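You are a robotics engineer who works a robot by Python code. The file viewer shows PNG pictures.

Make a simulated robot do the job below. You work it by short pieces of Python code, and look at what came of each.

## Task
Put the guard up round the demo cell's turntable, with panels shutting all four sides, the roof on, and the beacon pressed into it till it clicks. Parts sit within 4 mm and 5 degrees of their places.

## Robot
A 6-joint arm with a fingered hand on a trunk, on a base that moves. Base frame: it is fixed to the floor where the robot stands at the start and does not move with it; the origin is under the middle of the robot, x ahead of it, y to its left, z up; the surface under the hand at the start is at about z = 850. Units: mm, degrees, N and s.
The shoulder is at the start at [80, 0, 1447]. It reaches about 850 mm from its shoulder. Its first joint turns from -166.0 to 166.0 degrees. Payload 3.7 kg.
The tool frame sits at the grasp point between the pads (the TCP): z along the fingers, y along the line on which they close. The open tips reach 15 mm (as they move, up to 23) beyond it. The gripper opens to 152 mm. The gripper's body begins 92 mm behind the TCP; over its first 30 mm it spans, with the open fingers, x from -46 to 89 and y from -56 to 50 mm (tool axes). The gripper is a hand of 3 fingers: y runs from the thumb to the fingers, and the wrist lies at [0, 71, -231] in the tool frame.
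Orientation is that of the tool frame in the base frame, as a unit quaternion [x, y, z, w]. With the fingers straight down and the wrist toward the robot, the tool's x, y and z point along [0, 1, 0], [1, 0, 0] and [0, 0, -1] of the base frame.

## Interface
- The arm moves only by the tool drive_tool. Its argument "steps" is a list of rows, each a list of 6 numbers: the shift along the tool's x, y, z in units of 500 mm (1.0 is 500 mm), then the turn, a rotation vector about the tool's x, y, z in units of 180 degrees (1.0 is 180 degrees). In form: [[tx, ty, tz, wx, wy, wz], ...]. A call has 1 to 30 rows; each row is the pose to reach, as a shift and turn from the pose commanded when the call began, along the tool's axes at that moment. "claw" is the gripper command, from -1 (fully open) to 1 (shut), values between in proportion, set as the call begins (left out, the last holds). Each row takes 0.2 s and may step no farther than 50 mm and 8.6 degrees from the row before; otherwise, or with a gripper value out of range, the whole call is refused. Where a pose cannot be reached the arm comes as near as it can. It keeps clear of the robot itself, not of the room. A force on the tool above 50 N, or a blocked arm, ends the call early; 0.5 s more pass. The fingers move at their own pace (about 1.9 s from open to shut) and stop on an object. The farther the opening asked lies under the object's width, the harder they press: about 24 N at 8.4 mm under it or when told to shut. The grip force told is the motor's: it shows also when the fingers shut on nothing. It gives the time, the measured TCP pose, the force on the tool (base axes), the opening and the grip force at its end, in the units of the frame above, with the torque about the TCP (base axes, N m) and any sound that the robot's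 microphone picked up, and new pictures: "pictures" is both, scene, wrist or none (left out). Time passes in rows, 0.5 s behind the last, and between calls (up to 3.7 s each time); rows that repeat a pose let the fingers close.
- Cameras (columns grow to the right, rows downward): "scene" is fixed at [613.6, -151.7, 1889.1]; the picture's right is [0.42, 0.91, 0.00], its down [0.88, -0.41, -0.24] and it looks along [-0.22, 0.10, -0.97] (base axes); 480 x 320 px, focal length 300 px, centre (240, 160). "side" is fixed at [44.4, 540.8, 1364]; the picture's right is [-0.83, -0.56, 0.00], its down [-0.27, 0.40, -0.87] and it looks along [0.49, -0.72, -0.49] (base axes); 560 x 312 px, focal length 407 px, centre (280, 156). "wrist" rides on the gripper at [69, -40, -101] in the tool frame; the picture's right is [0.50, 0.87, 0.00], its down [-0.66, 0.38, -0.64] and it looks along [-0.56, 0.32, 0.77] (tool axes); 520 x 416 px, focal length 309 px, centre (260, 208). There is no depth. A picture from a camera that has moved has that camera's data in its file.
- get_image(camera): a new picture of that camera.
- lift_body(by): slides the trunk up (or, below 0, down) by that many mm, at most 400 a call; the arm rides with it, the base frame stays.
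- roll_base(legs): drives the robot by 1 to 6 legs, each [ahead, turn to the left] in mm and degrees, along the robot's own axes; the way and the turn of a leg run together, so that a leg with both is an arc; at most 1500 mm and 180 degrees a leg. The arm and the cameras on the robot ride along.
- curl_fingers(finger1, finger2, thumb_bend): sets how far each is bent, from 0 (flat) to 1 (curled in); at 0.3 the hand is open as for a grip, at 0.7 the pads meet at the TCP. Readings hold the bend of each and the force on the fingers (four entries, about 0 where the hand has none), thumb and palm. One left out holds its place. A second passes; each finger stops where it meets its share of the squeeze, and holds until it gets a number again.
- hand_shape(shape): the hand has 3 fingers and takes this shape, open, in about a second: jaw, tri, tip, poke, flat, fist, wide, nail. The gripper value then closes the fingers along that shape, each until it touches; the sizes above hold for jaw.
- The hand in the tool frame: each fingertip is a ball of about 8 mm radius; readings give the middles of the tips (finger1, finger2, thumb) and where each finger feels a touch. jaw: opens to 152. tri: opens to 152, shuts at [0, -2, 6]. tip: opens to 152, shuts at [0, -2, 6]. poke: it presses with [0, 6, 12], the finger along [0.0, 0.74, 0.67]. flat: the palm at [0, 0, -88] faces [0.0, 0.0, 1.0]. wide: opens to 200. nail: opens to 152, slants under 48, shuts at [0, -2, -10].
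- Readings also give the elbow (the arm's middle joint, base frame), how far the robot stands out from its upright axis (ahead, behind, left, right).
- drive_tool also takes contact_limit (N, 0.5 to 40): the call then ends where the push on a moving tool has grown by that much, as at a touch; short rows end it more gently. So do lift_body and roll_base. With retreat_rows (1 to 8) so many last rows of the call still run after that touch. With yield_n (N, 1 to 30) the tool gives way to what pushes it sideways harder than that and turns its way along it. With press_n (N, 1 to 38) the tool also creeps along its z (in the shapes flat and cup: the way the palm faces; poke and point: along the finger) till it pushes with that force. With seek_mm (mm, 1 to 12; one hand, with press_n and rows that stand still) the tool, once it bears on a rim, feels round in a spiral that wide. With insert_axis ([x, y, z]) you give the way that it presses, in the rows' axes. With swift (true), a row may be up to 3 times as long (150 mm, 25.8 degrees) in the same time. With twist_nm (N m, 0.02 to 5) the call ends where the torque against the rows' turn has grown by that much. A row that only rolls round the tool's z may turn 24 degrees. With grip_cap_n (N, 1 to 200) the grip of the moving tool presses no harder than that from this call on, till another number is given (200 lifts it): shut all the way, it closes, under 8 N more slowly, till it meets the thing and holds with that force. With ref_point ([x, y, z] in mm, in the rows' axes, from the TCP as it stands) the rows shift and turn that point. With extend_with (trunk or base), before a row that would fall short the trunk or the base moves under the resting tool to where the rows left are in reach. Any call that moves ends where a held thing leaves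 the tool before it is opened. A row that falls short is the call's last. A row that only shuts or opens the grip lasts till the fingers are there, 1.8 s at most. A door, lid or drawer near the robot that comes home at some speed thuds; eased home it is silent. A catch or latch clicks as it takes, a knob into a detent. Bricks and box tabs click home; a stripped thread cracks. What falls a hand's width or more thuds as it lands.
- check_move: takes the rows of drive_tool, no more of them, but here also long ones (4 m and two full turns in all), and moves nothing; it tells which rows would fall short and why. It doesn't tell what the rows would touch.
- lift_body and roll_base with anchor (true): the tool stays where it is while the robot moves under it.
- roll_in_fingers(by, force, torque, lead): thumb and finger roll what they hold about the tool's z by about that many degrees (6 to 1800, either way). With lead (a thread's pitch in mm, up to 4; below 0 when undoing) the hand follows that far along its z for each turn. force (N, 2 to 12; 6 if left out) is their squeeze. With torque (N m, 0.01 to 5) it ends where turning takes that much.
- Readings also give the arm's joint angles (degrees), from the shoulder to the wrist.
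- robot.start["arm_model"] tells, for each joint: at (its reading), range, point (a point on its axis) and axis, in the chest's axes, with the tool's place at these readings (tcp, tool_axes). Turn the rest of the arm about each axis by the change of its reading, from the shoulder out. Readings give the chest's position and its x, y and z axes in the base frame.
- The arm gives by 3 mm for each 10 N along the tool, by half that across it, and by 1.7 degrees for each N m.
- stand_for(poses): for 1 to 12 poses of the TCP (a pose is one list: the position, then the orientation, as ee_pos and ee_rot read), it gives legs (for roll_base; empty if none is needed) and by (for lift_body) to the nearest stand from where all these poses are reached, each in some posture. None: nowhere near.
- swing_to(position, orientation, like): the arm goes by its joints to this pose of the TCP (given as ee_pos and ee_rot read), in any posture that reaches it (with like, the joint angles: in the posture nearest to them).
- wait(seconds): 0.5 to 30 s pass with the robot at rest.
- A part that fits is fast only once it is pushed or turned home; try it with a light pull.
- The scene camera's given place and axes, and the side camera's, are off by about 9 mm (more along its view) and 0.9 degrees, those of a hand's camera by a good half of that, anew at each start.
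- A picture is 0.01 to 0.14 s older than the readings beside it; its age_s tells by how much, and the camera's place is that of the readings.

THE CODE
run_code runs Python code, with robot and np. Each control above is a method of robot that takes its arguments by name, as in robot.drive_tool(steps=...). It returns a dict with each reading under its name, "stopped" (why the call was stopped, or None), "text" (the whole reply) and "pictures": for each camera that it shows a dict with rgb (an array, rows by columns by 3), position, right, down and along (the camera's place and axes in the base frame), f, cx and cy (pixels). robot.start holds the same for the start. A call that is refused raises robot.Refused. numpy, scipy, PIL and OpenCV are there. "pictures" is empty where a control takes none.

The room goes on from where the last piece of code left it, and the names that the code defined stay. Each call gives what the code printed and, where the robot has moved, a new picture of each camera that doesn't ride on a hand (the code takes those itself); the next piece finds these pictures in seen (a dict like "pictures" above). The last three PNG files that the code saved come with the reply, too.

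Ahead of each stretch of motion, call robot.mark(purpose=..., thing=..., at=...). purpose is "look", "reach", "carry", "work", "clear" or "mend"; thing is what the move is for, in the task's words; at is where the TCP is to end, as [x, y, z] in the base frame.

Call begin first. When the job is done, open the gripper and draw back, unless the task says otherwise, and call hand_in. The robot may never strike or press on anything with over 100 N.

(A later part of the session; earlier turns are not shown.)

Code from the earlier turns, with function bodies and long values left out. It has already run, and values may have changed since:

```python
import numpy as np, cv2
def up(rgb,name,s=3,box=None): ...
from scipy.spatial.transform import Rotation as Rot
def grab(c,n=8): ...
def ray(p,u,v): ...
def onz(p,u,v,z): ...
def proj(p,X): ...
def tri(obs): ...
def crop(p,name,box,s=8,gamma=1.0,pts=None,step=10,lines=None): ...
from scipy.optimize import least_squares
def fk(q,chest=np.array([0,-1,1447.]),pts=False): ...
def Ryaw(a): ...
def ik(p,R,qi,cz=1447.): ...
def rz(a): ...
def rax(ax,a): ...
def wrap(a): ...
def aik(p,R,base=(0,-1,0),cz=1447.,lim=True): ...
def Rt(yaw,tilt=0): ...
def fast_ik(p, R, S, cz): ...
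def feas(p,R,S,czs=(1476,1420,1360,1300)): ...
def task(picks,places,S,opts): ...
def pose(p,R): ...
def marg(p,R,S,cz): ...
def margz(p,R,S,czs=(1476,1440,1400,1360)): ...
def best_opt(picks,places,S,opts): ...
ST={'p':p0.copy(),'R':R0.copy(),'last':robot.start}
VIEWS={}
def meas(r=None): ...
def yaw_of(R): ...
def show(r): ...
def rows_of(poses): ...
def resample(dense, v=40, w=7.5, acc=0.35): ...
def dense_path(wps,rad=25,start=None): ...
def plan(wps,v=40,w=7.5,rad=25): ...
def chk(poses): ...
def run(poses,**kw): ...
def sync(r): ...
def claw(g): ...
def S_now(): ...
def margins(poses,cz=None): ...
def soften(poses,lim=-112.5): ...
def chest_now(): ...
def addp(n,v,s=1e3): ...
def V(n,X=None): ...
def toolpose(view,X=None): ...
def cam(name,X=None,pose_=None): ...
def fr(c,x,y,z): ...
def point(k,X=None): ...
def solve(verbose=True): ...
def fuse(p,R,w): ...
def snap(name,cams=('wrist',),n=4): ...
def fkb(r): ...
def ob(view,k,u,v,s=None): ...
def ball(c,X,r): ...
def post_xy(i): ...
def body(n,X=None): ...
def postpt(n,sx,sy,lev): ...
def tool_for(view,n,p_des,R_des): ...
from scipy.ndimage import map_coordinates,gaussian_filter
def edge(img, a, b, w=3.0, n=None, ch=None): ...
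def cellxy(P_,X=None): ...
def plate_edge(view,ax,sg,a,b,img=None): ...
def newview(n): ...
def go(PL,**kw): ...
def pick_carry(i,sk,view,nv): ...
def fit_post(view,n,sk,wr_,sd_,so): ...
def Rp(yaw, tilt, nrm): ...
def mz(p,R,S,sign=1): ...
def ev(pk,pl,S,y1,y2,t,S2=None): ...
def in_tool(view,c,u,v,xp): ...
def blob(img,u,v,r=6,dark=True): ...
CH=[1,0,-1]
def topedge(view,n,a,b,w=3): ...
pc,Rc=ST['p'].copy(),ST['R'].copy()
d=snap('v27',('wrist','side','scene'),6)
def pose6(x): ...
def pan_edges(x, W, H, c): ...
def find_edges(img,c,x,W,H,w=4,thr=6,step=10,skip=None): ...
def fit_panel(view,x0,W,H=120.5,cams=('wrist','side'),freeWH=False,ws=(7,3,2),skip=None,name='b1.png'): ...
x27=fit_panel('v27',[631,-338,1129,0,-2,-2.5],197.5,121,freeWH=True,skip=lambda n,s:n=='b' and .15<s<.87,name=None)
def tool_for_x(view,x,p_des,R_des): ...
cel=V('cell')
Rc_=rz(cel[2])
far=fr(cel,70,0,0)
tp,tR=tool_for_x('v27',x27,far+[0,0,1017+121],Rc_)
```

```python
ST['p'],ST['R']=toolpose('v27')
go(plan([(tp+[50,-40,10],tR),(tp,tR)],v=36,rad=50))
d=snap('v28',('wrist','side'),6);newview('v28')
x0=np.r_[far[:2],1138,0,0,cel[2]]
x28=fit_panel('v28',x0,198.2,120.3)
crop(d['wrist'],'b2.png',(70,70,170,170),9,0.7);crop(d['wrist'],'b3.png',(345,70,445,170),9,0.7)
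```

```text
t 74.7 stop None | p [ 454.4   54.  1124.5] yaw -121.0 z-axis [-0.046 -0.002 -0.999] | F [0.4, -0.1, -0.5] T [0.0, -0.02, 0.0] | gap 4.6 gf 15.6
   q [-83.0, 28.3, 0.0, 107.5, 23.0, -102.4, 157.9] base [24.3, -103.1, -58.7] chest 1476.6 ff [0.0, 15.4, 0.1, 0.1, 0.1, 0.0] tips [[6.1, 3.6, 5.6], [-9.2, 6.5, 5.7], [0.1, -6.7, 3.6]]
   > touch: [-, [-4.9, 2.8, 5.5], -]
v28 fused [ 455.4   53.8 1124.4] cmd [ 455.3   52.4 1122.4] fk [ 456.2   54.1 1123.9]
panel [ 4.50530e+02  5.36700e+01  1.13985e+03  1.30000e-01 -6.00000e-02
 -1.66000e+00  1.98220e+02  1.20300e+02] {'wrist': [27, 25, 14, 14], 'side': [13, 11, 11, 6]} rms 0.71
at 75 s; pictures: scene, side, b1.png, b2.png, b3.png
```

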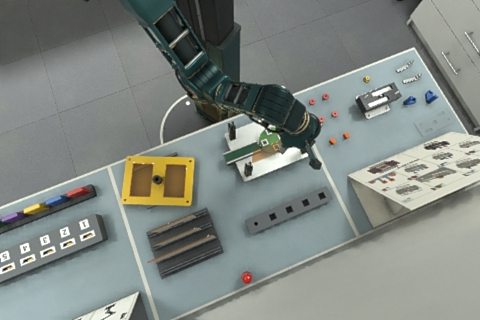

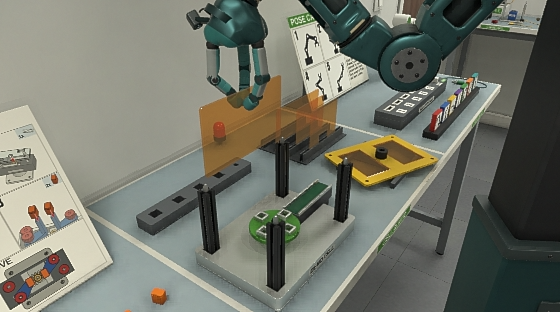

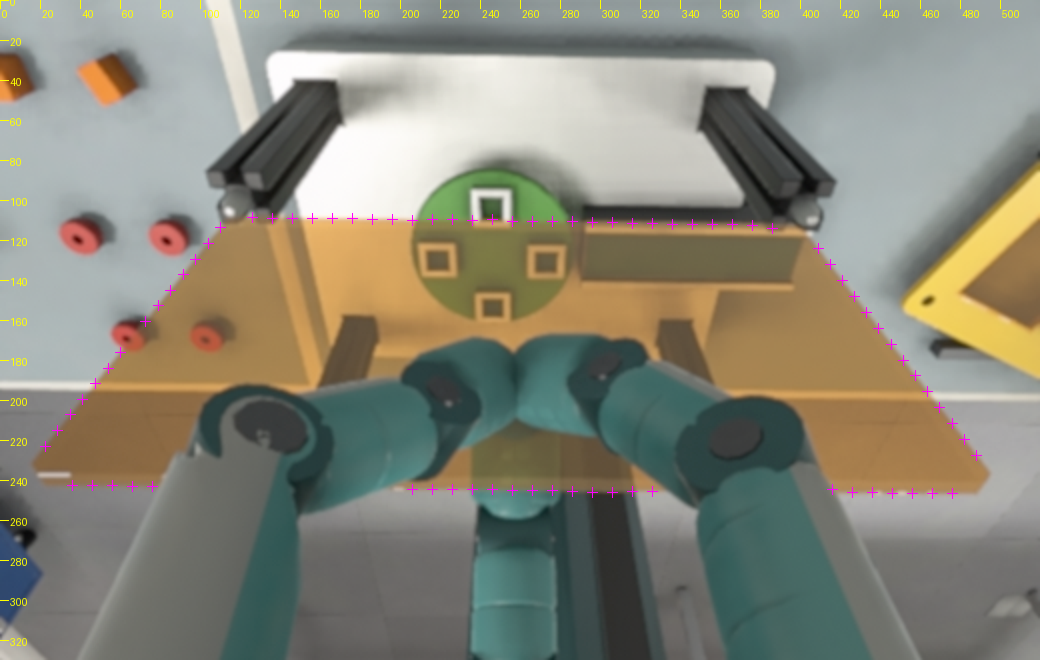

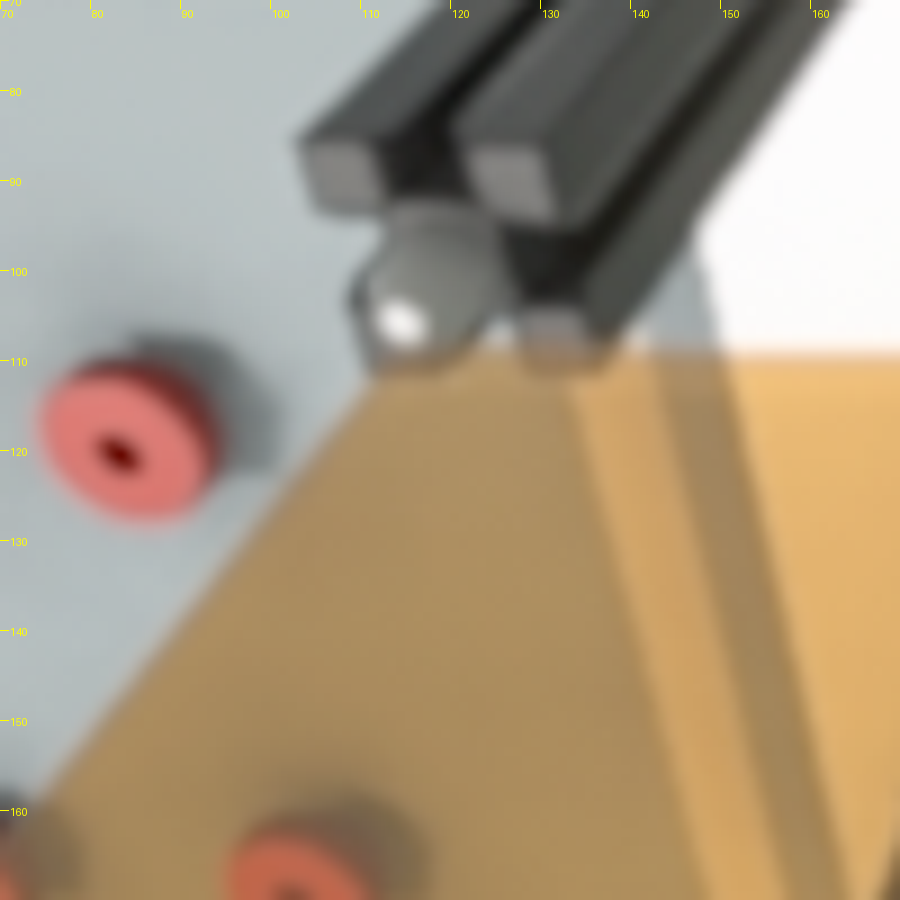

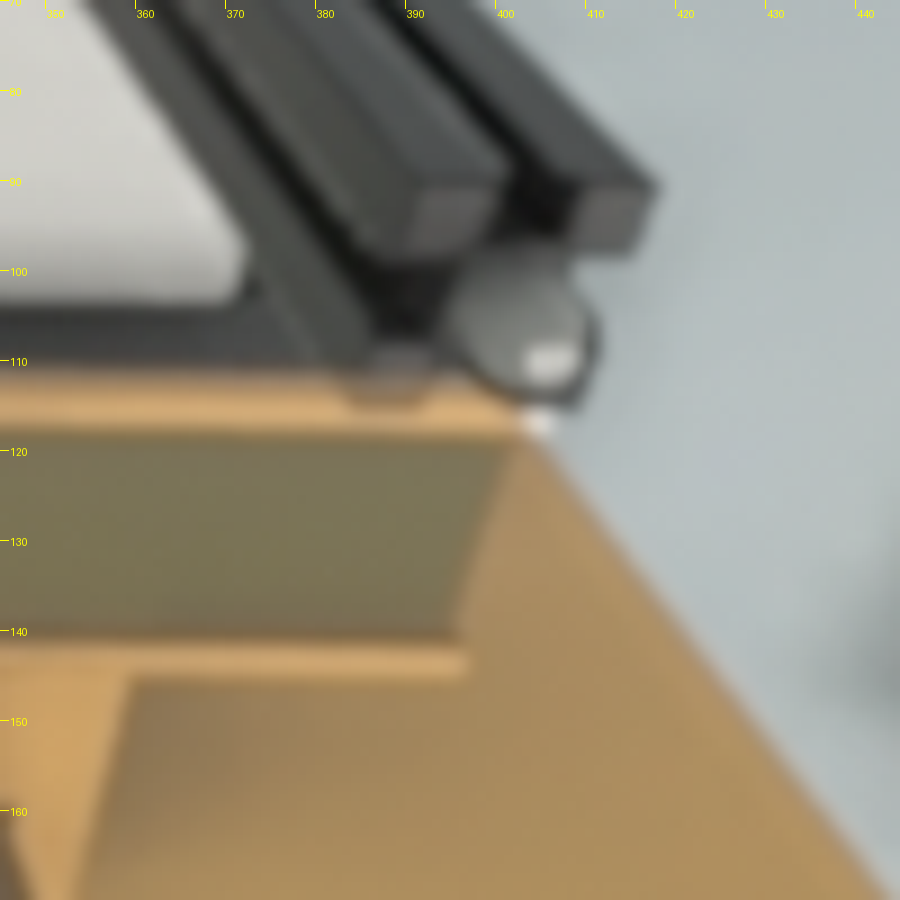

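```python
ZT=999.0
def top_from(view,pts,z=ZT,side=None):
    c=cam(view);P_=np.array([onz(c,u,v,z) for u,v in pts]);return P_.mean(0),np.linalg.norm(P_[0]-P_[1])
tB,wB=top_from('v28',[(102.9,85.8),(130.3,86.3),(111.3,111.8),(136.7,112)]);tC,wC=top_from('v28',[(391,90.4),(418.6,90.7),(383.9,115.6),(409.2,115.8)])
print(tB,tC,wB,wC,np.linalg.norm(tB-tC),point(('sock','B',0,0)),point(('sock','C',0,0)))
print(onz(cam('v28'),147,39.8,876.7),point(('sock','B',1,1)),onz(cam('v28'),373.5,44,876.7),point(('sock','C',1,-1)))
mid=(tB+tC)/2;ya=np.degrees(np.arctan2(-(tB-tC)[0],(tB-tC)[1]));print(mid,ya)
ST['p'],ST['R']=toolpose('v28')
tp,tR=tool_for_x('v28',x28,mid+[0,0,120.3+4],rz(ya));print(tp-ST['p'])
```

```text
[452.8918419  156.61766323 999.        ] [447.14434803 -53.07398506 999.        ] 19.715523398090813 20.258394751034 209.77040078477768 [453.11606444 157.07195074 876.64295211] [447.39302838 -52.84459527 876.64295211]
[463.80163576 167.16742865 876.7       ] [464.70940419 168.04992015 876.64295211] [457.11359083 -63.790535   876.7       ] [458.37099779 -64.43793502 876.64295211]
[450.01809496  51.77183908 999.        ] -1.5700420863134361
[ -0.53341402  -1.92086436 -16.55377007]
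at 75 s; pictures: none, as the robot has not moved
```

```python
run([(tp+[0,0,z],tR) for z in [13,6,0,-6,-12,-18]],contact_limit=3.5)
d=snap('v29',('wrist','side'),4);newview('v29')
x29=fit_panel('v29',np.r_[mid[:2],ZT+120.3-14,0,0,ya],198.2,120.3)
crop(d['wrist'],'b2.png',(70,70,170,170),7,0.7);crop(d['wrist'],'b3.png',(345,70,445,170),7,0.7)
```

```text
t 76.6 stop None | p [ 454.    51.2 1090.4] yaw -121.0 z-axis [-0.049  0.001 -0.999] | F [-0.1, 0.1, -0.6] T [0.01, -0.01, 0.02] | gap 4.5 gf 16.3
   q [-82.8, 24.9, 0.0, 104.9, 22.8, -97.1, 155.4] base [24.3, -103.1, -58.7] chest 1476.6 ff [0.0, 15.8, 0.1, 0.0, 0.0, 0.0] tips [[6.1, 3.6, 5.6], [-9.2, 6.5, 5.7], [0.1, -6.7, 3.6]]
   > touch: [-, [-4.5, 3.3, 6.2], -]
v29 fused [ 454.6   51.3 1090. ] cmd [ 454.9   51.9 1089.8] fk [ 454.9   52.2 1090.3]
panel [ 4.49580e+02  5.14100e+01  1.10547e+03  7.00000e-02 -1.40000e-01
 -1.59000e+00  1.98210e+02  1.20300e+02] {'wrist': [27, 25, 13, 14], 'side': [13, 11, 10, 6]} rms 0.68
at 77 s; pictures: scene, side, b1.png, b2.png, b3.png
```

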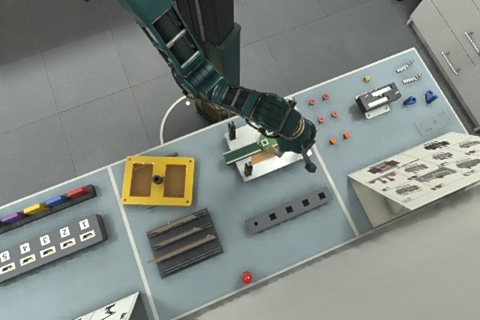

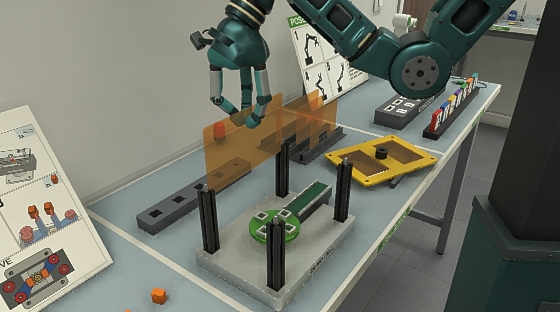

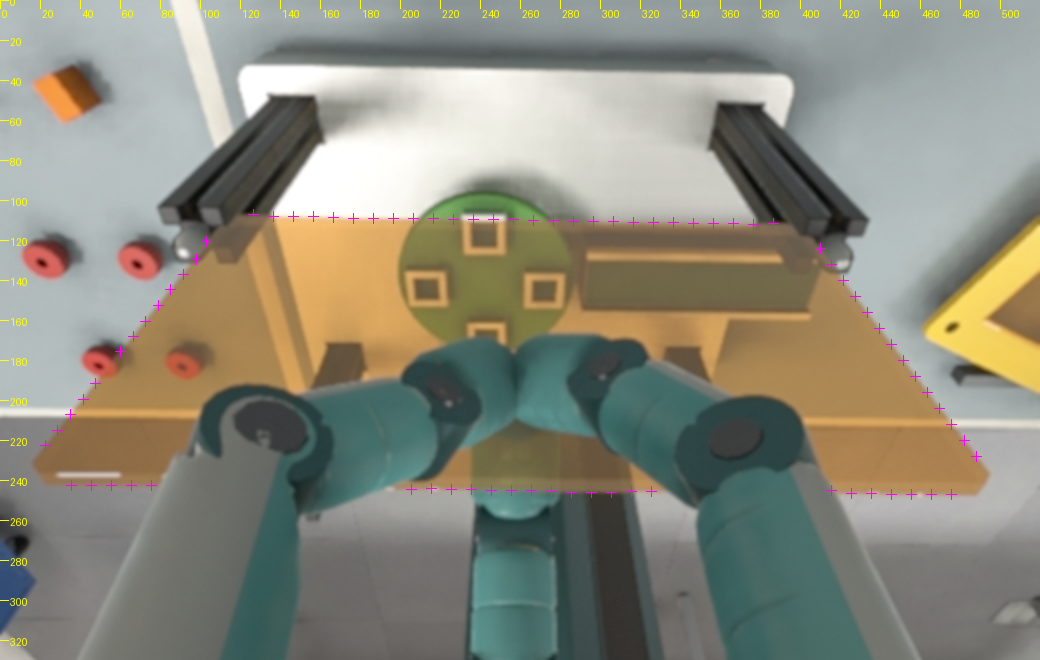

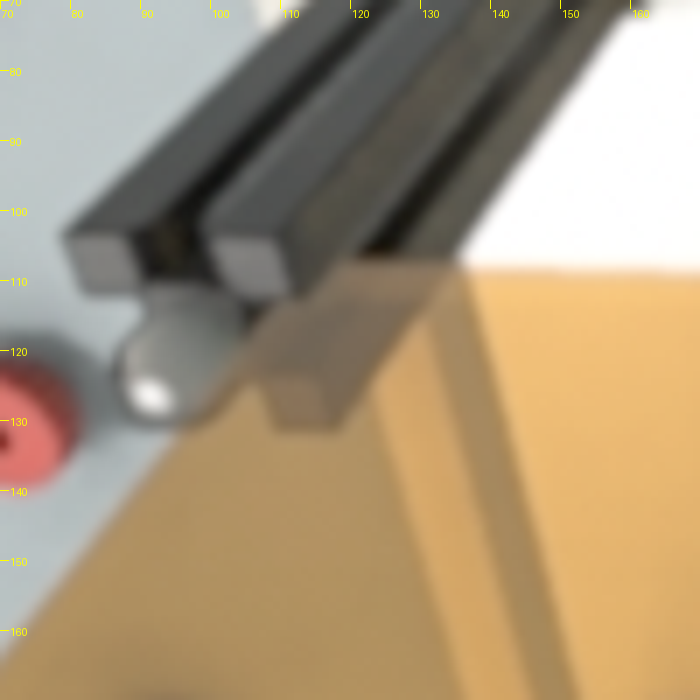

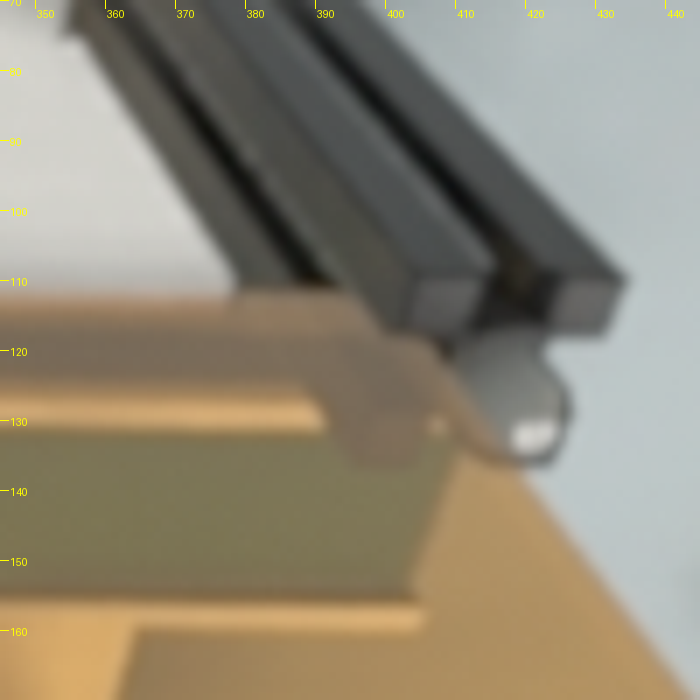

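```python
p_=ST['p'].copy();R_=ST['R'].copy()
run([(p_+[0.3,0.2,-z],R_) for z in [10,25,40,55,70,85,98,105,109,112]],contact_limit=6)
d=snap('v30',('wrist','side'),4);newview('v30')
x30=fit_panel('v30',np.r_[mid[:2],997,0,0,ya],198.2,120.3)
crop(d['side'],'b2.png',(180,90,380,312),4,0.8)
```

```text
t 82.0 stop stopped in row 10: the force on the tool changed by as much as was asked; the commanded pose now lies on the row's line, as far along as the tool got | p [453.8  51.  981.5] yaw -121.0 z-axis [-0.05  -0.001 -0.999] | F [0.3, 0.7, -0.1] T [0.02, -0.02, 0.03] | gap 4.6 gf 16.5
   q [-82.7, 18.2, 0.0, 90.4, 23.2, -77.5, 147.1] base [24.3, -103.1, -58.7] chest 1476.6 ff [0.0, 16.5, 0.1, 0.0, 0.0, 0.0] tips [[6.1, 3.6, 5.6], [-9.2, 6.5, 5.7], [0.1, -6.7, 3.6]]
   > touch: [-, [-6.3, 2.6, 6.9], -]
   > stopped in row 10: the force on the tool changed by as much as was asked; the commanded pose now lies on the row's line, as far along as the tool got
v30 fused [454.4  51.  981.2] cmd [453.8  51.  981.5] fk [455.6  51.6 981.5]
panel [ 4.4674e+02  5.4120e+01  9.9459e+02 -8.7000e-01 -1.7000e-01 -3.7000e-01
  1.9818e+02  1.2030e+02] {'wrist': [25, 24, 5, 10], 'side': [4, 4, 0, 8]} rms 1.22
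at 82 s; pictures: scene, side, b1.png, b2.png
```

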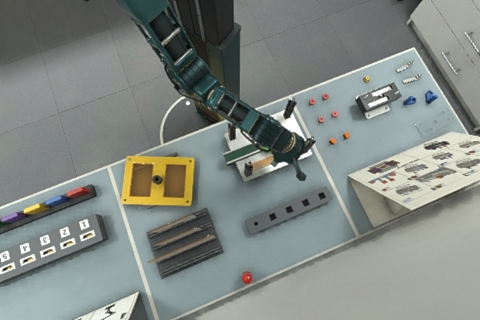

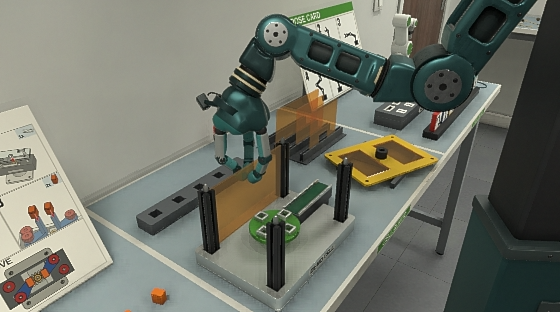

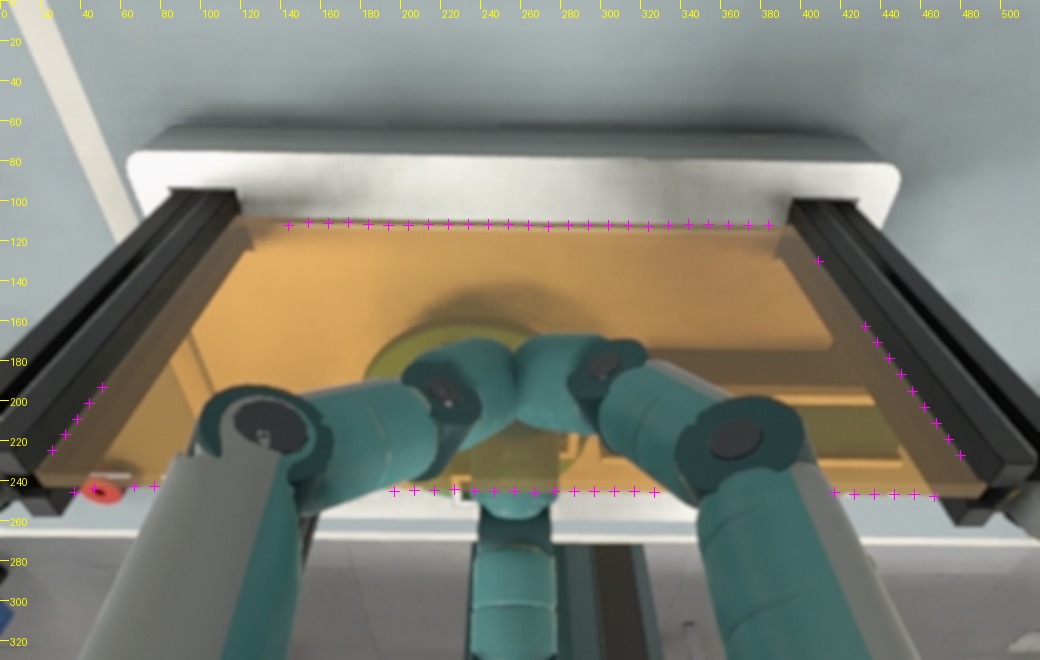

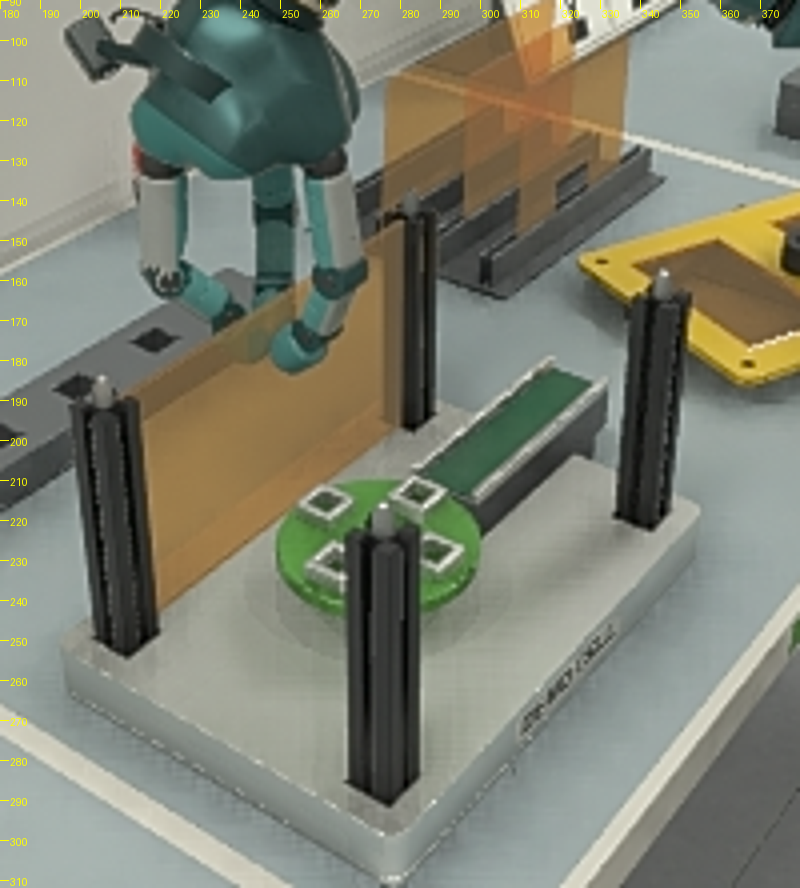

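```python
def top_x(view,segs,z=972.3,sgn=1):
    out=[]
    for a,b in segs:
        (u,v),g_=edge(VIEWS[view]['wrist'],a,b,4,ch=CH);P_=onz(cam(view),u,v,z);out.append((round(P_[0]+sgn*1.5-0.028*(P_[1]+338),1),round(P_[1]),round(g_)))
    return out
print(top_x('v27',[((153,153),(172,153)),((345,153),(364,153))]))
x3=top_x('v27',[((153,153),(172,153)),((345,153),(364,153))]);x3=np.mean([a[0] for a in x3])
assert 582<x3<594
ST['p'],ST['R']=VIEWS['v30']['pose'];p_=ST['p'].copy();R_=ST['R'].copy()
Rg=Rt(-121.6);g=np.array([x3+3.4,-337,963])
robot.mark(purpose='clear',thing='long panel',at=(p_+[0,0,60]).tolist())
PL=[(p_,R_)]+plan([(p_+[0,0,66],R_),(g+[0,0,55+40],Rg)],v=42,rad=30)
robot.mark(purpose='reach',thing='second long panel',at=g.tolist())
go(PL,claw=claw(19))
pc,Rc=ST['p'].copy(),ST['R'].copy()
sync(robot.lift_body(by=-55));ST['p'],ST['R']=pc-[0,0,55],Rc
d=snap('v31',('wrist','side'));newview('v31')
crop(d['wrist'],'b2.png',(0,0,520,416),2,0.8,step=20)
print(top_x('v31',[((73,175.5),(105,175.5)),((415,177),(435,177))]))
```

```text
[(np.float64(585.7), -251, 5), (np.float64(585.0), -423, 6)]
t 85.8 stop None | p [ 588.5 -337.2 1058.5] yaw -121.6 z-axis [-0.004 -0.001 -1.   ] | F [-0.4, -0.8, -0.1] T [-0.01, 0.03, -0.02] | gap 20.9 gf 0.1
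   q [-34.0, 47.2, 0.0, 54.5, 39.6, -94.8, 102.6] base [24.3, -103.0, -58.7] chest 1476.6 ff [0.0, 0.0, 0.0, 0.1, 0.0, 0.0] tips [[16.3, 9.3, 5.6], [-14.9, 8.4, 6.0], [-0.2, -18.1, 6.5]]
t 87.1 stop None | p [ 588.4 -336.8 1004.2] yaw -121.6 z-axis [-0.001 -0.004 -1.   ] | F [-0.1, 0.1, -1.2] T [-0.01, 0.01, 0.0] | gap 20.9 gf 0.1
   q [-34.0, 47.1, 0.0, 54.7, 39.6, -94.8, 102.6] base [24.3, -103.1, -58.7] chest 1421.7 ff [0.1, 0.0, 0.1, 0.0, 0.0, 0.0] tips [[16.3, 9.3, 5.6], [-14.9, 8.4, 6.0], [-0.2, -18.1, 6.5]]
v31 fused [ 588.5 -337.2 1003.4] cmd [ 588.8 -337.  1003. ] fk [ 590.6 -336.5 1003.4]
[(np.float64(585.5), -249, 26), (np.float64(585.6), -425, 30)]
at 87 s; pictures: scene, side, b2.png
```

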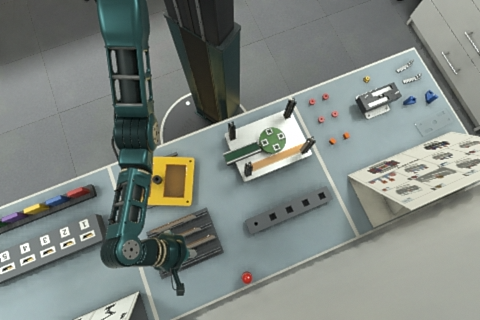

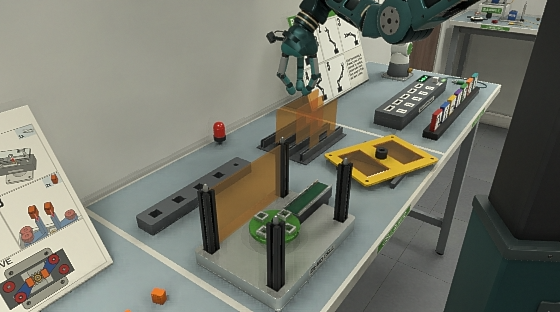

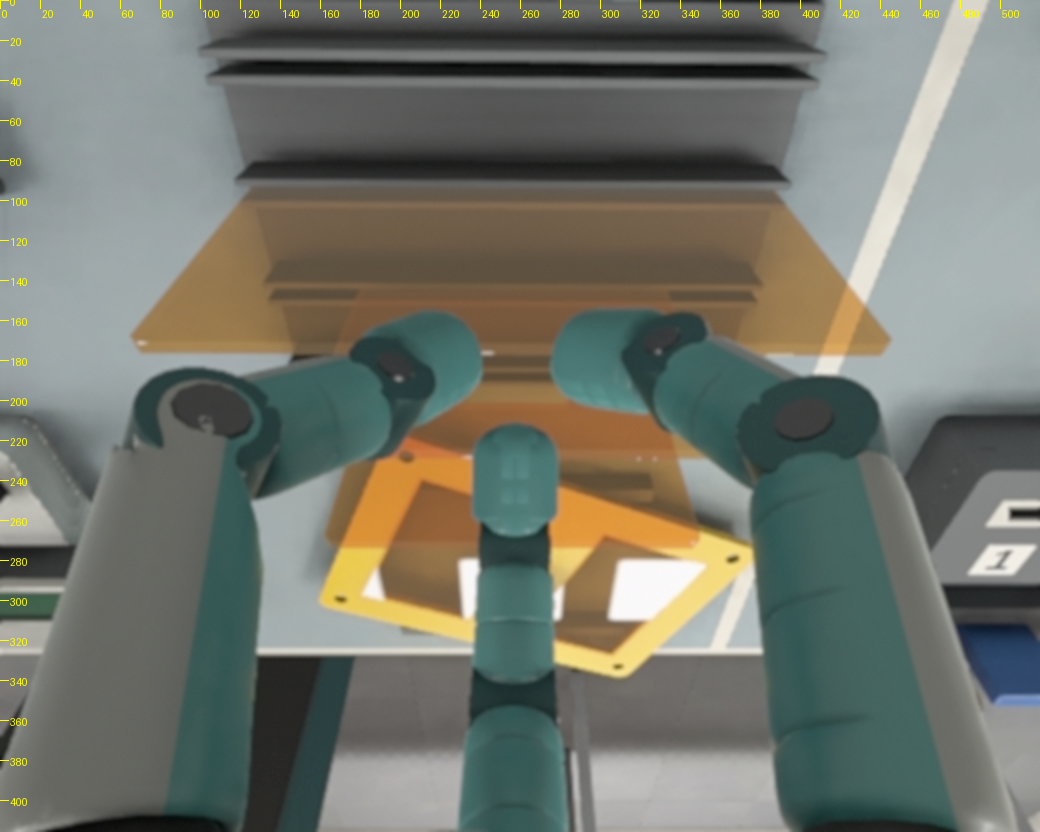

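```python
print(top_x('v31',[((168,273.5),(182,273.5)),((300,273.5),(340,273.5))]))
c=cam('v31');print(onz(c,65.5,168.5,969.3),onz(c,445.5,169.5,969.3),onz(c,162.5,268,969.3),onz(c,350,268,969.3))
ST['p'],ST['R']=toolpose('v31')
Rg=Rt(-121.6);g=np.array([595.0,-337.3,964])
go([(np.array([x,-337.3,z]),Rg) for x,z in [(589.3,997),(589.5,986),(589.5,976),(591,971),(594,966.5),(595,964)]])
if np.linalg.norm(ST['last']['ft_force'])<3:
    run([(g,Rg)]*3,claw=1,grip_cap_n=16)
    d=snap('v32');crop(d['wrist'],'b2.png',(0,60,520,330),2,0.8,step=20)
```

```text
[(np.float64(503.2), -278, 5), (np.float64(502.5), -378, 12)]
[ 589.74559362 -236.87044091  969.3       ] [ 584.61897251 -435.81576017  969.3       ] [ 509.00980874 -269.80204954  969.3       ] [ 505.91969253 -398.62598591  969.3       ]
t 88.6 stop None | p [ 594.4 -336.4  963.5] yaw -121.6 z-axis [-0.001 -0.004 -1.   ] | F [-0.1, 0.4, 0.3] T [-0.01, 0.03, -0.02] | gap 20.9 gf 0.1
   q [-34.3, 49.0, 0.0, 42.2, 39.5, -86.4, 96.1] base [24.3, -103.0, -58.7] chest 1421.7 ff [0.0, 0.1, 0.0, 0.0, 0.0, 0.1] tips [[16.3, 9.3, 5.6], [-14.9, 8.4, 6.0], [-0.2, -18.1, 6.5]]
t 90.1 stop None | p [ 594.3 -335.7  962.7] yaw -121.6 z-axis [-0.001 -0.004 -1.   ] | F [0.2, 1.2, 0.0] T [-0.01, -0.01, 0.0] | gap 5.1 gf 16.6
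   q [-34.3, 48.9, 0.0, 42.2, 39.5, -86.4, 96.1] base [24.3, -103.1, -58.7] chest 1421.7 ff [16.3, 15.5, 0.0, 0.0, 0.1, 0.0] tips [[5.5, 2.7, 4.1], [-10.1, 6.5, 6.0], [0.7, -7.4, 4.4]]
   > mean force: [0.0, 0.08, 0.39]
   > touch: [[1.1, 2.8, 4.9], [-5.6, 3.1, 6.5], -]
v32 fused [ 594.4 -336.   962.3] cmd [ 595.  -337.3  964. ] fk [ 596.3 -336.   962.9]
at 90 s; pictures: scene, side, b2.png
```

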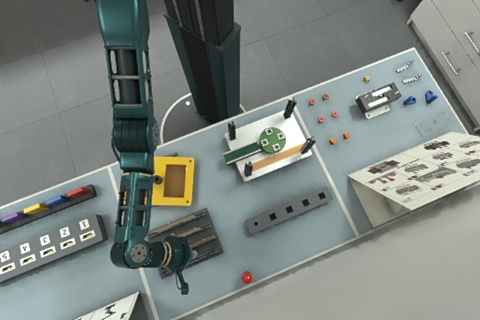

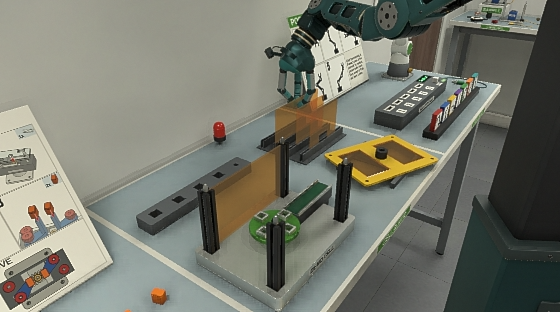

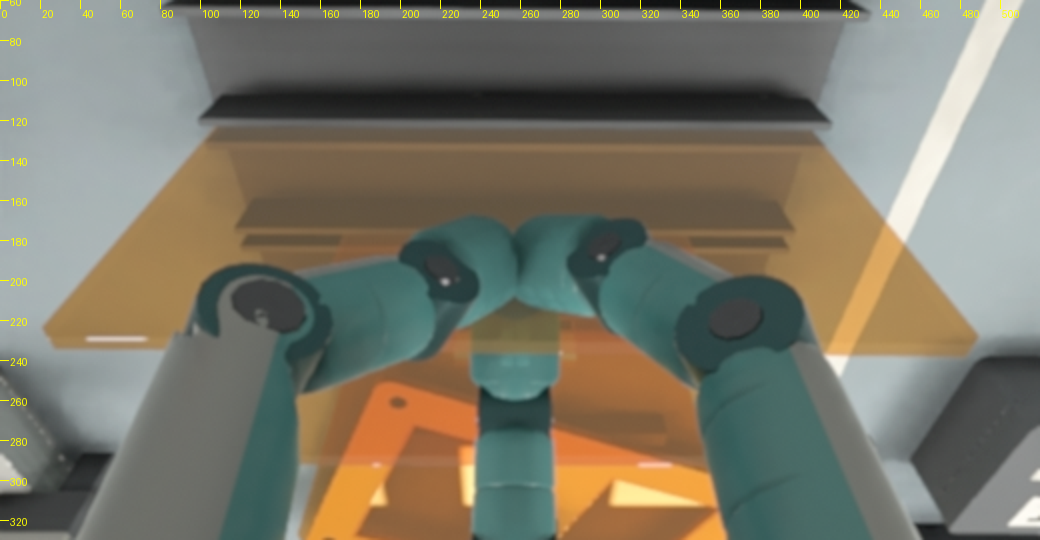

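```python
robot.mark(purpose='carry',thing='second long panel',at=[315,56,988])
pc,Rc=ST['p'].copy(),ST['R'].copy()
sync(robot.lift_body(by=55));ST['p'],ST['R']=pc+[0,0,55],Rc
d=snap('v33',('wrist','side'),4);newview('v33')
x33=fit_panel('v33',[589,-336.5,1027.3,0,-2,-2.3],198.2,120.3,cams=('wrist',),skip=lambda n,s:n=='b' and .15<s<.85)
near=fr(cel,-70,0,0)
tp,tR=tool_for_x('v33',x33,near+[0,0,1016+120.3],Rc_);print(tp,tR[:,2],yaw_of(tR))
ST['p'],ST['R']=toolpose('v33');p_,R_=ST['p'].copy(),ST['R'].copy()
PL=plan([(np.r_[p_[:2],1118],R_),(np.array([490,-210,tp[2]+8]),tR),(tp,tR)],v=36,rad=35)
print(margins(PL));chk(PL+[(tp-[0,0,z],tR) for z in (40,90,142)])
```

```text
t 91.4 stop None | p [ 594.6 -336.4 1017.6] yaw -121.6 z-axis [-0.001 -0.004 -1.   ] | F [0.6, 0.3, -1.2] T [0.0, -0.05, 0.0] | gap 5.2 gf 16.1
   q [-34.3, 49.0, 0.0, 42.0, 39.5, -86.3, 96.1] base [24.3, -103.0, -58.7] chest 1476.5 ff [16.3, 15.6, 0.1, 0.0, 0.0, 0.0] tips [[5.3, 3.8, 5.5], [-10.1, 6.5, 6.0], [0.7, -7.4, 4.4]]
   > touch: [[1.8, 1.5, 4.4], [-4.6, 4.0, 5.2], -]
v33 fused [ 595.  -336.7 1017.7] cmd [ 595.  -337.3 1019. ] fk [ 596.6 -336.  1017.7]
panel [ 5.89720e+02 -3.36300e+02  1.02884e+03 -3.50000e-01 -2.29000e+00
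 -3.05000e+00  1.98190e+02  1.20310e+02] {'wrist': [8, 15, 14, 14]} rms 0.52
[ 315.17744135   55.75527055 1124.96849711] [-0.0425569  0.0040351 -0.9990859] -119.98255162736436
[(26, 46, 98), (22, 52, 102), (16, 58, 106), (10, 68, 112), (6, 79, 118), (3, 89, 123), (0, 97, 128), (-2, 105, 133), (-3, 111, 138), (-3, 117, 142), (-3, 122, 146), (-2, 126, 150), (-2, 130, 154), (-1, 133, 157), (1, 134, 161), (2, 135, 165), (3, 136, 168), (3, 135, 169)]
21 rows: would fall short: row 8, 9, 10, 11, 12, 13, 14 (row 8: joint 5 at its end (1 is at the shoulder); short by 23.0 mm and 0.0 degrees; another posture of the arm reaches the last pose; with extend_with the robot looks for a place from which the rows are in reach)
fingertips at the last pose, as now bent (base frame): [[318.0, 51.0, 978.0], [303.0, 56.0, 978.0], [319.0, 62.0, 979.0]]
at 91 s; pictures: scene, side, b1.png
```

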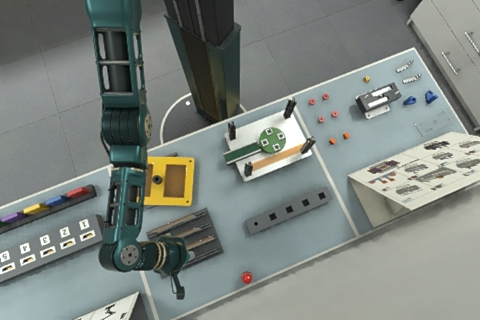

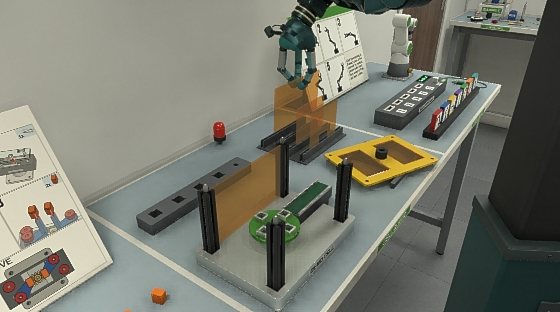

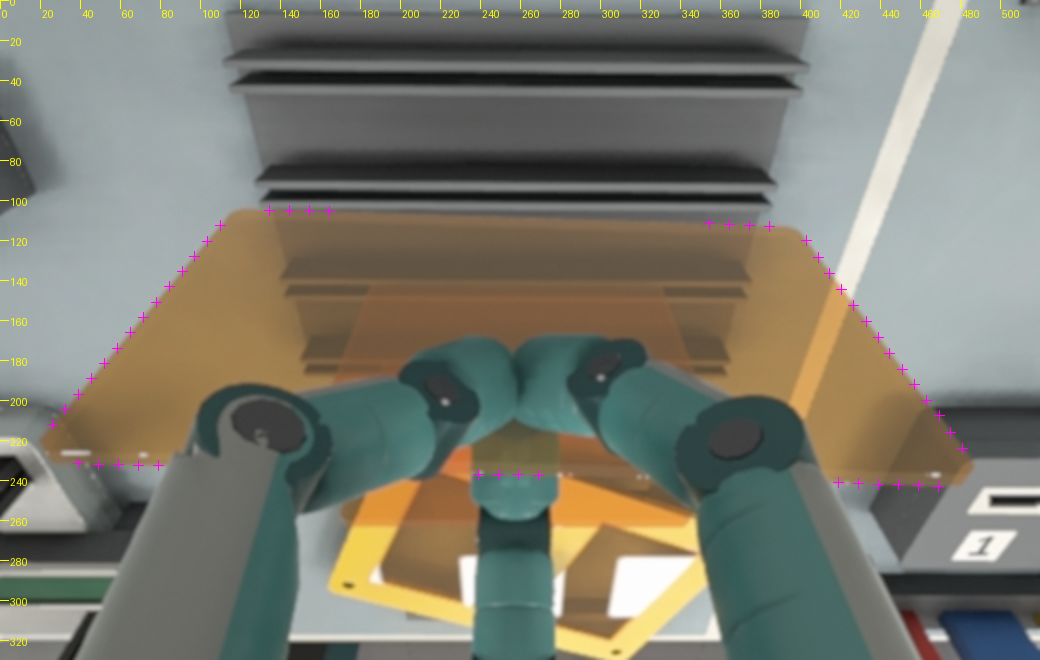

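```python
PL=plan([(np.r_[p_[:2],1105],rz(-3)@R_),(np.array([540,-170,tp[2]+5]),rz(-10)@tR),(np.array([410,20,tp[2]+5]),rz(-6)@tR),(tp,tR)],v=36,rad=45)
print(margins(PL));print([p.round().tolist() for p,R in PL])
go(PL)
d=snap('v34',('wrist','side'),6);newview('v34')
x34=fit_panel('v34',np.r_[near[:2],1136.3,0,0,cel[2]],198.2,120.3)
crop(d['wrist'],'b2.png',(70,60,170,160),9,0.7);crop(d['wrist'],'b3.png',(345,70,445,170),9,0.7)
```

```text
[(26, 46, 99), (22, 53, 103), (17, 61, 110), (13, 71, 118), (12, 80, 124), (10, 87, 130), (9, 92, 136), (9, 98, 141), (8, 104, 145), (7, 109, 149), (6, 113, 152), (6, 117, 156), (6, 120, 159), (6, 123, 162), (5, 127, 165), (4, 131, 167), (4, 134, 168), (3, 135, 169)]
[[595.0, -337.0, 1030.0], [595.0, -337.0, 1055.0], [593.0, -330.0, 1090.0], [584.0, -302.0, 1110.0], [573.0, -269.0, 1115.0], [561.0, -235.0, 1120.0], [550.0, -201.0, 1125.0], [536.0, -168.0, 1129.0], [518.0, -137.0, 1130.0], [497.0, -108.0, 1130.0], [477.0, -78.0, 1130.0], [457.0, -48.0, 1130.0], [436.0, -19.0, 1130.0], [413.0, 8.0, 1130.0], [384.0, 29.0, 1129.0], [350.0, 42.0, 1127.0], [327.0, 51.0, 1126.0], [315.0, 56.0, 1125.0]]
t 95.5 stop None | p [ 315.2   54.5 1125.7] yaw -120.0 z-axis [-0.04   0.006 -0.999] | F [0.7, 0.9, -0.5] T [0.01, -0.03, -0.02] | gap 5.0 gf 16.6
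   q [-94.8, 12.9, 0.0, 135.5, 17.7, -111.3, 168.8] base [24.3, -103.1, -58.7] chest 1476.4 ff [0.1, 14.8, 0.0, 0.1, 0.0, 0.0] tips [[5.3, 3.8, 5.5], [-10.1, 6.5, 6.0], [0.7, -7.4, 4.4]]
   > touch: [-, [-4.5, 2.1, 6.0], -]
v34 fused [ 315.4   54.5 1125.1] cmd [ 315.2   55.8 1125. ] fk [ 316.3   54.9 1124.7]
panel [ 3.10700e+02  5.52600e+01  1.13638e+03 -9.00000e-02 -6.00000e-02
 -1.71000e+00  1.98200e+02  1.20290e+02] {'wrist': [26, 21, 14, 14], 'side': [13, 9, 3, 8]} rms 0.55
at 95 s; pictures: scene, side, b1.png, b2.png, b3.png
```

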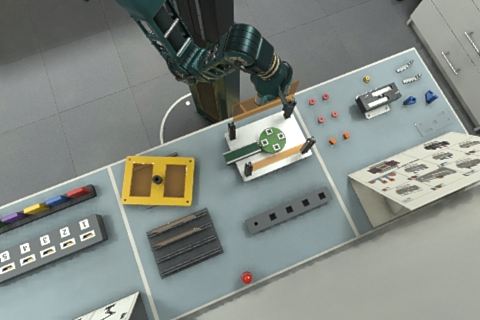

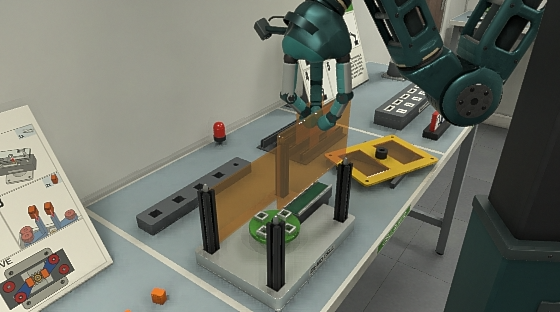

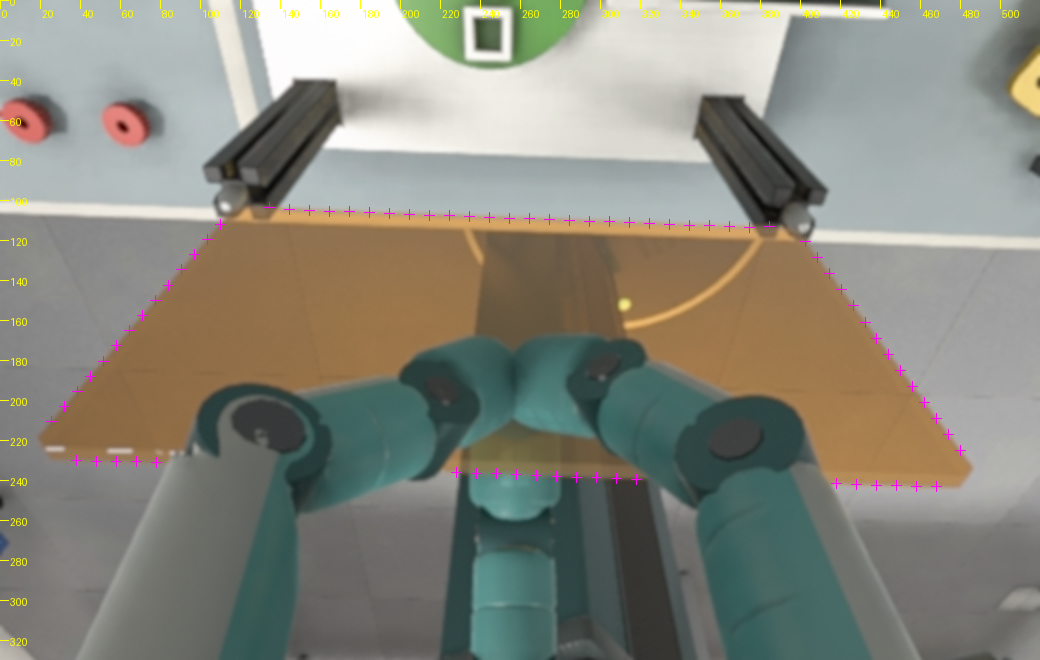

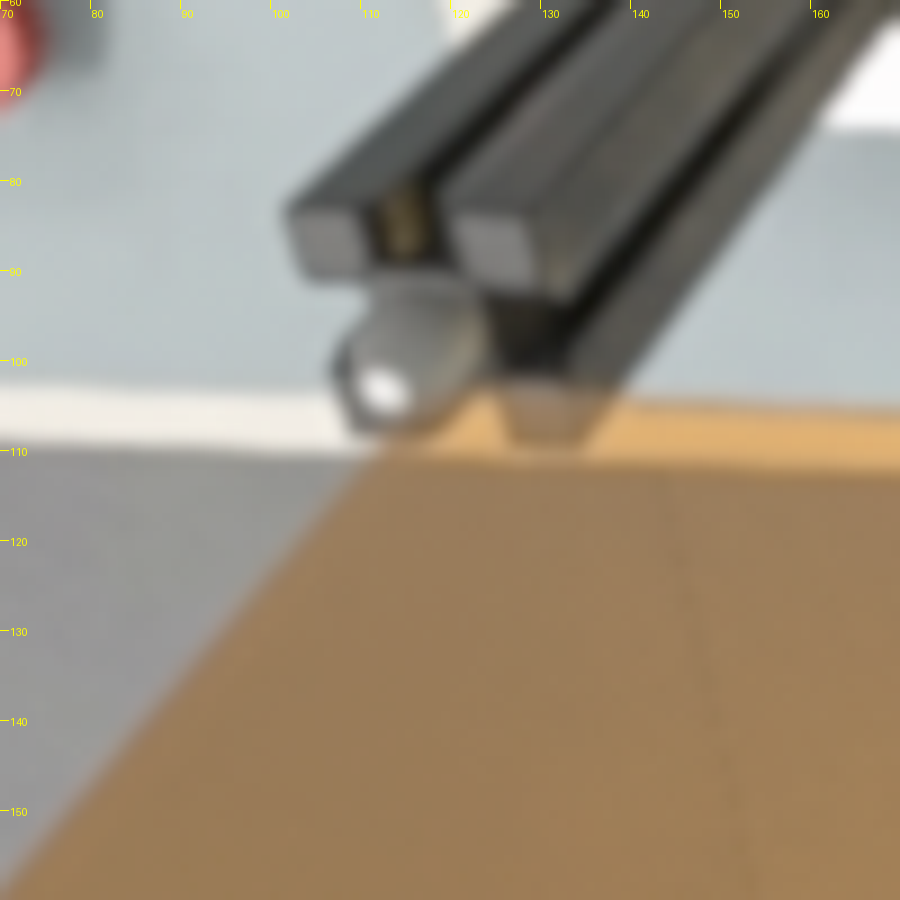

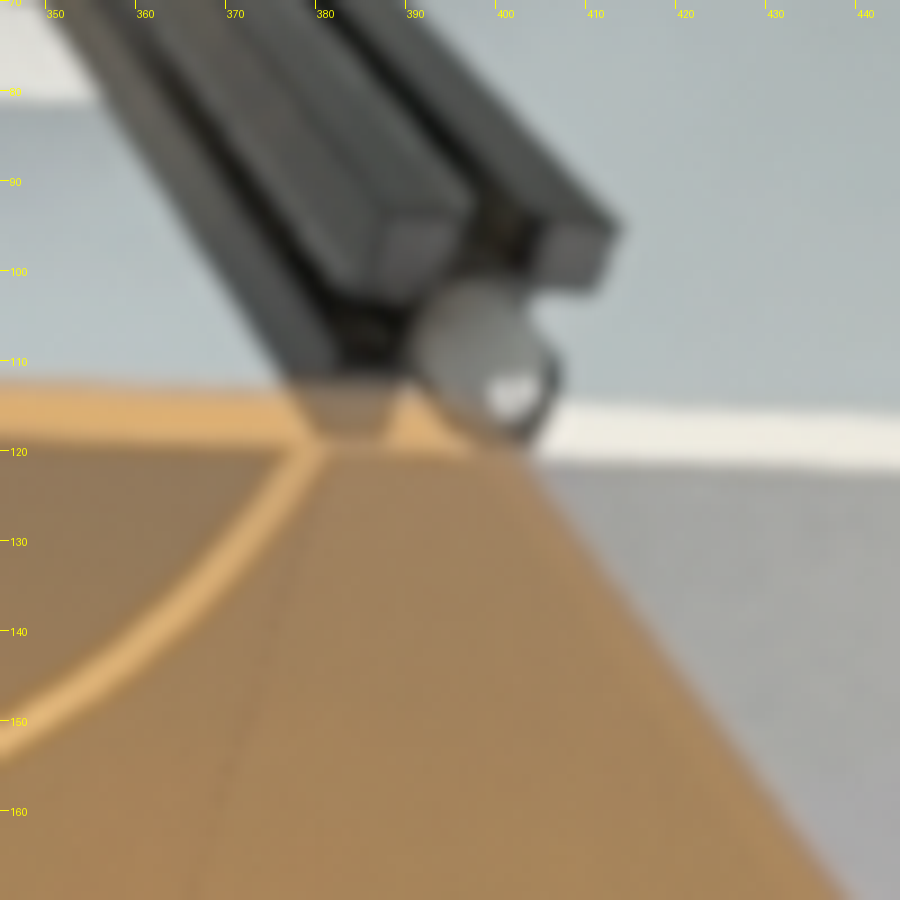

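```python
tA,wA=top_from('v34',[(101.4,83.1),(129.1,83.9),(109.2,108.6),(134.9,109.8)]);tD,wD=top_from('v34',[(387.2,93.9),(414.6,94.8),(380,118.9),(404.5,119.8)])
print(tA,tD,np.linalg.norm(tA-tD),point(('sock','A',0,0)),point(('sock','D',0,0)))
mid=(tA+tD)/2;ya=np.degrees(np.arctan2(-(tA-tD)[0],(tA-tD)[1]));print(mid,ya)
ST['p'],ST['R']=toolpose('v34')
tp,tR=tool_for_x('v34',x34,mid+[0,0,120.3+4],rz(ya));print(tp-ST['p'])
assert np.linalg.norm((tp-ST['p'])[:2])<3
go([(tp+[0,0,z],tR) for z in [10,5,0,-6,-12,-18]],contact_limit=3.5)
d=snap('v35',('wrist',),4);newview('v35')
crop(d['wrist'],'b2.png',(70,70,170,170),7,0.7);crop(d['wrist'],'b3.png',(345,70,445,170),7,0.7)
```

```text
[313.49580433 159.63463332 999.        ] [307.28691807 -49.16157206 999.        ] 208.888500515185 [313.2455224  160.88529547 876.64295211] [307.52248633 -49.03125053 876.64295211]
[310.3913612   55.23653063 999.        ] -1.7032789290605885
[-3.21495874e-01 -2.33967352e-03 -1.30871647e+01]
t 97.2 stop None | p [ 314.5   55.3 1093.2] yaw -120.0 z-axis [-0.04   0.005 -0.999] | F [0.0, -0.1, -1.1] T [-0.03, 0.0, 0.0] | gap 5.0 gf 16.7
   q [-95.0, 8.4, 0.0, 132.3, 16.9, -104.1, 166.6] base [24.3, -103.0, -58.7] chest 1476.4 ff [0.0, 15.0, 0.0, 0.0, 0.1, 0.1] tips [[5.3, 3.8, 5.5], [-10.1, 6.5, 6.0], [0.7, -7.4, 4.4]]
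   > touch: [-, [-5.1, 2.6, 6.0], -]
v35 fused [ 314.6   55.6 1092.9] cmd [ 315.1   54.5 1094. ] fk [ 315.    55.4 1092.6]
at 97 s; pictures: scene, side, b2.png, b3.png
```

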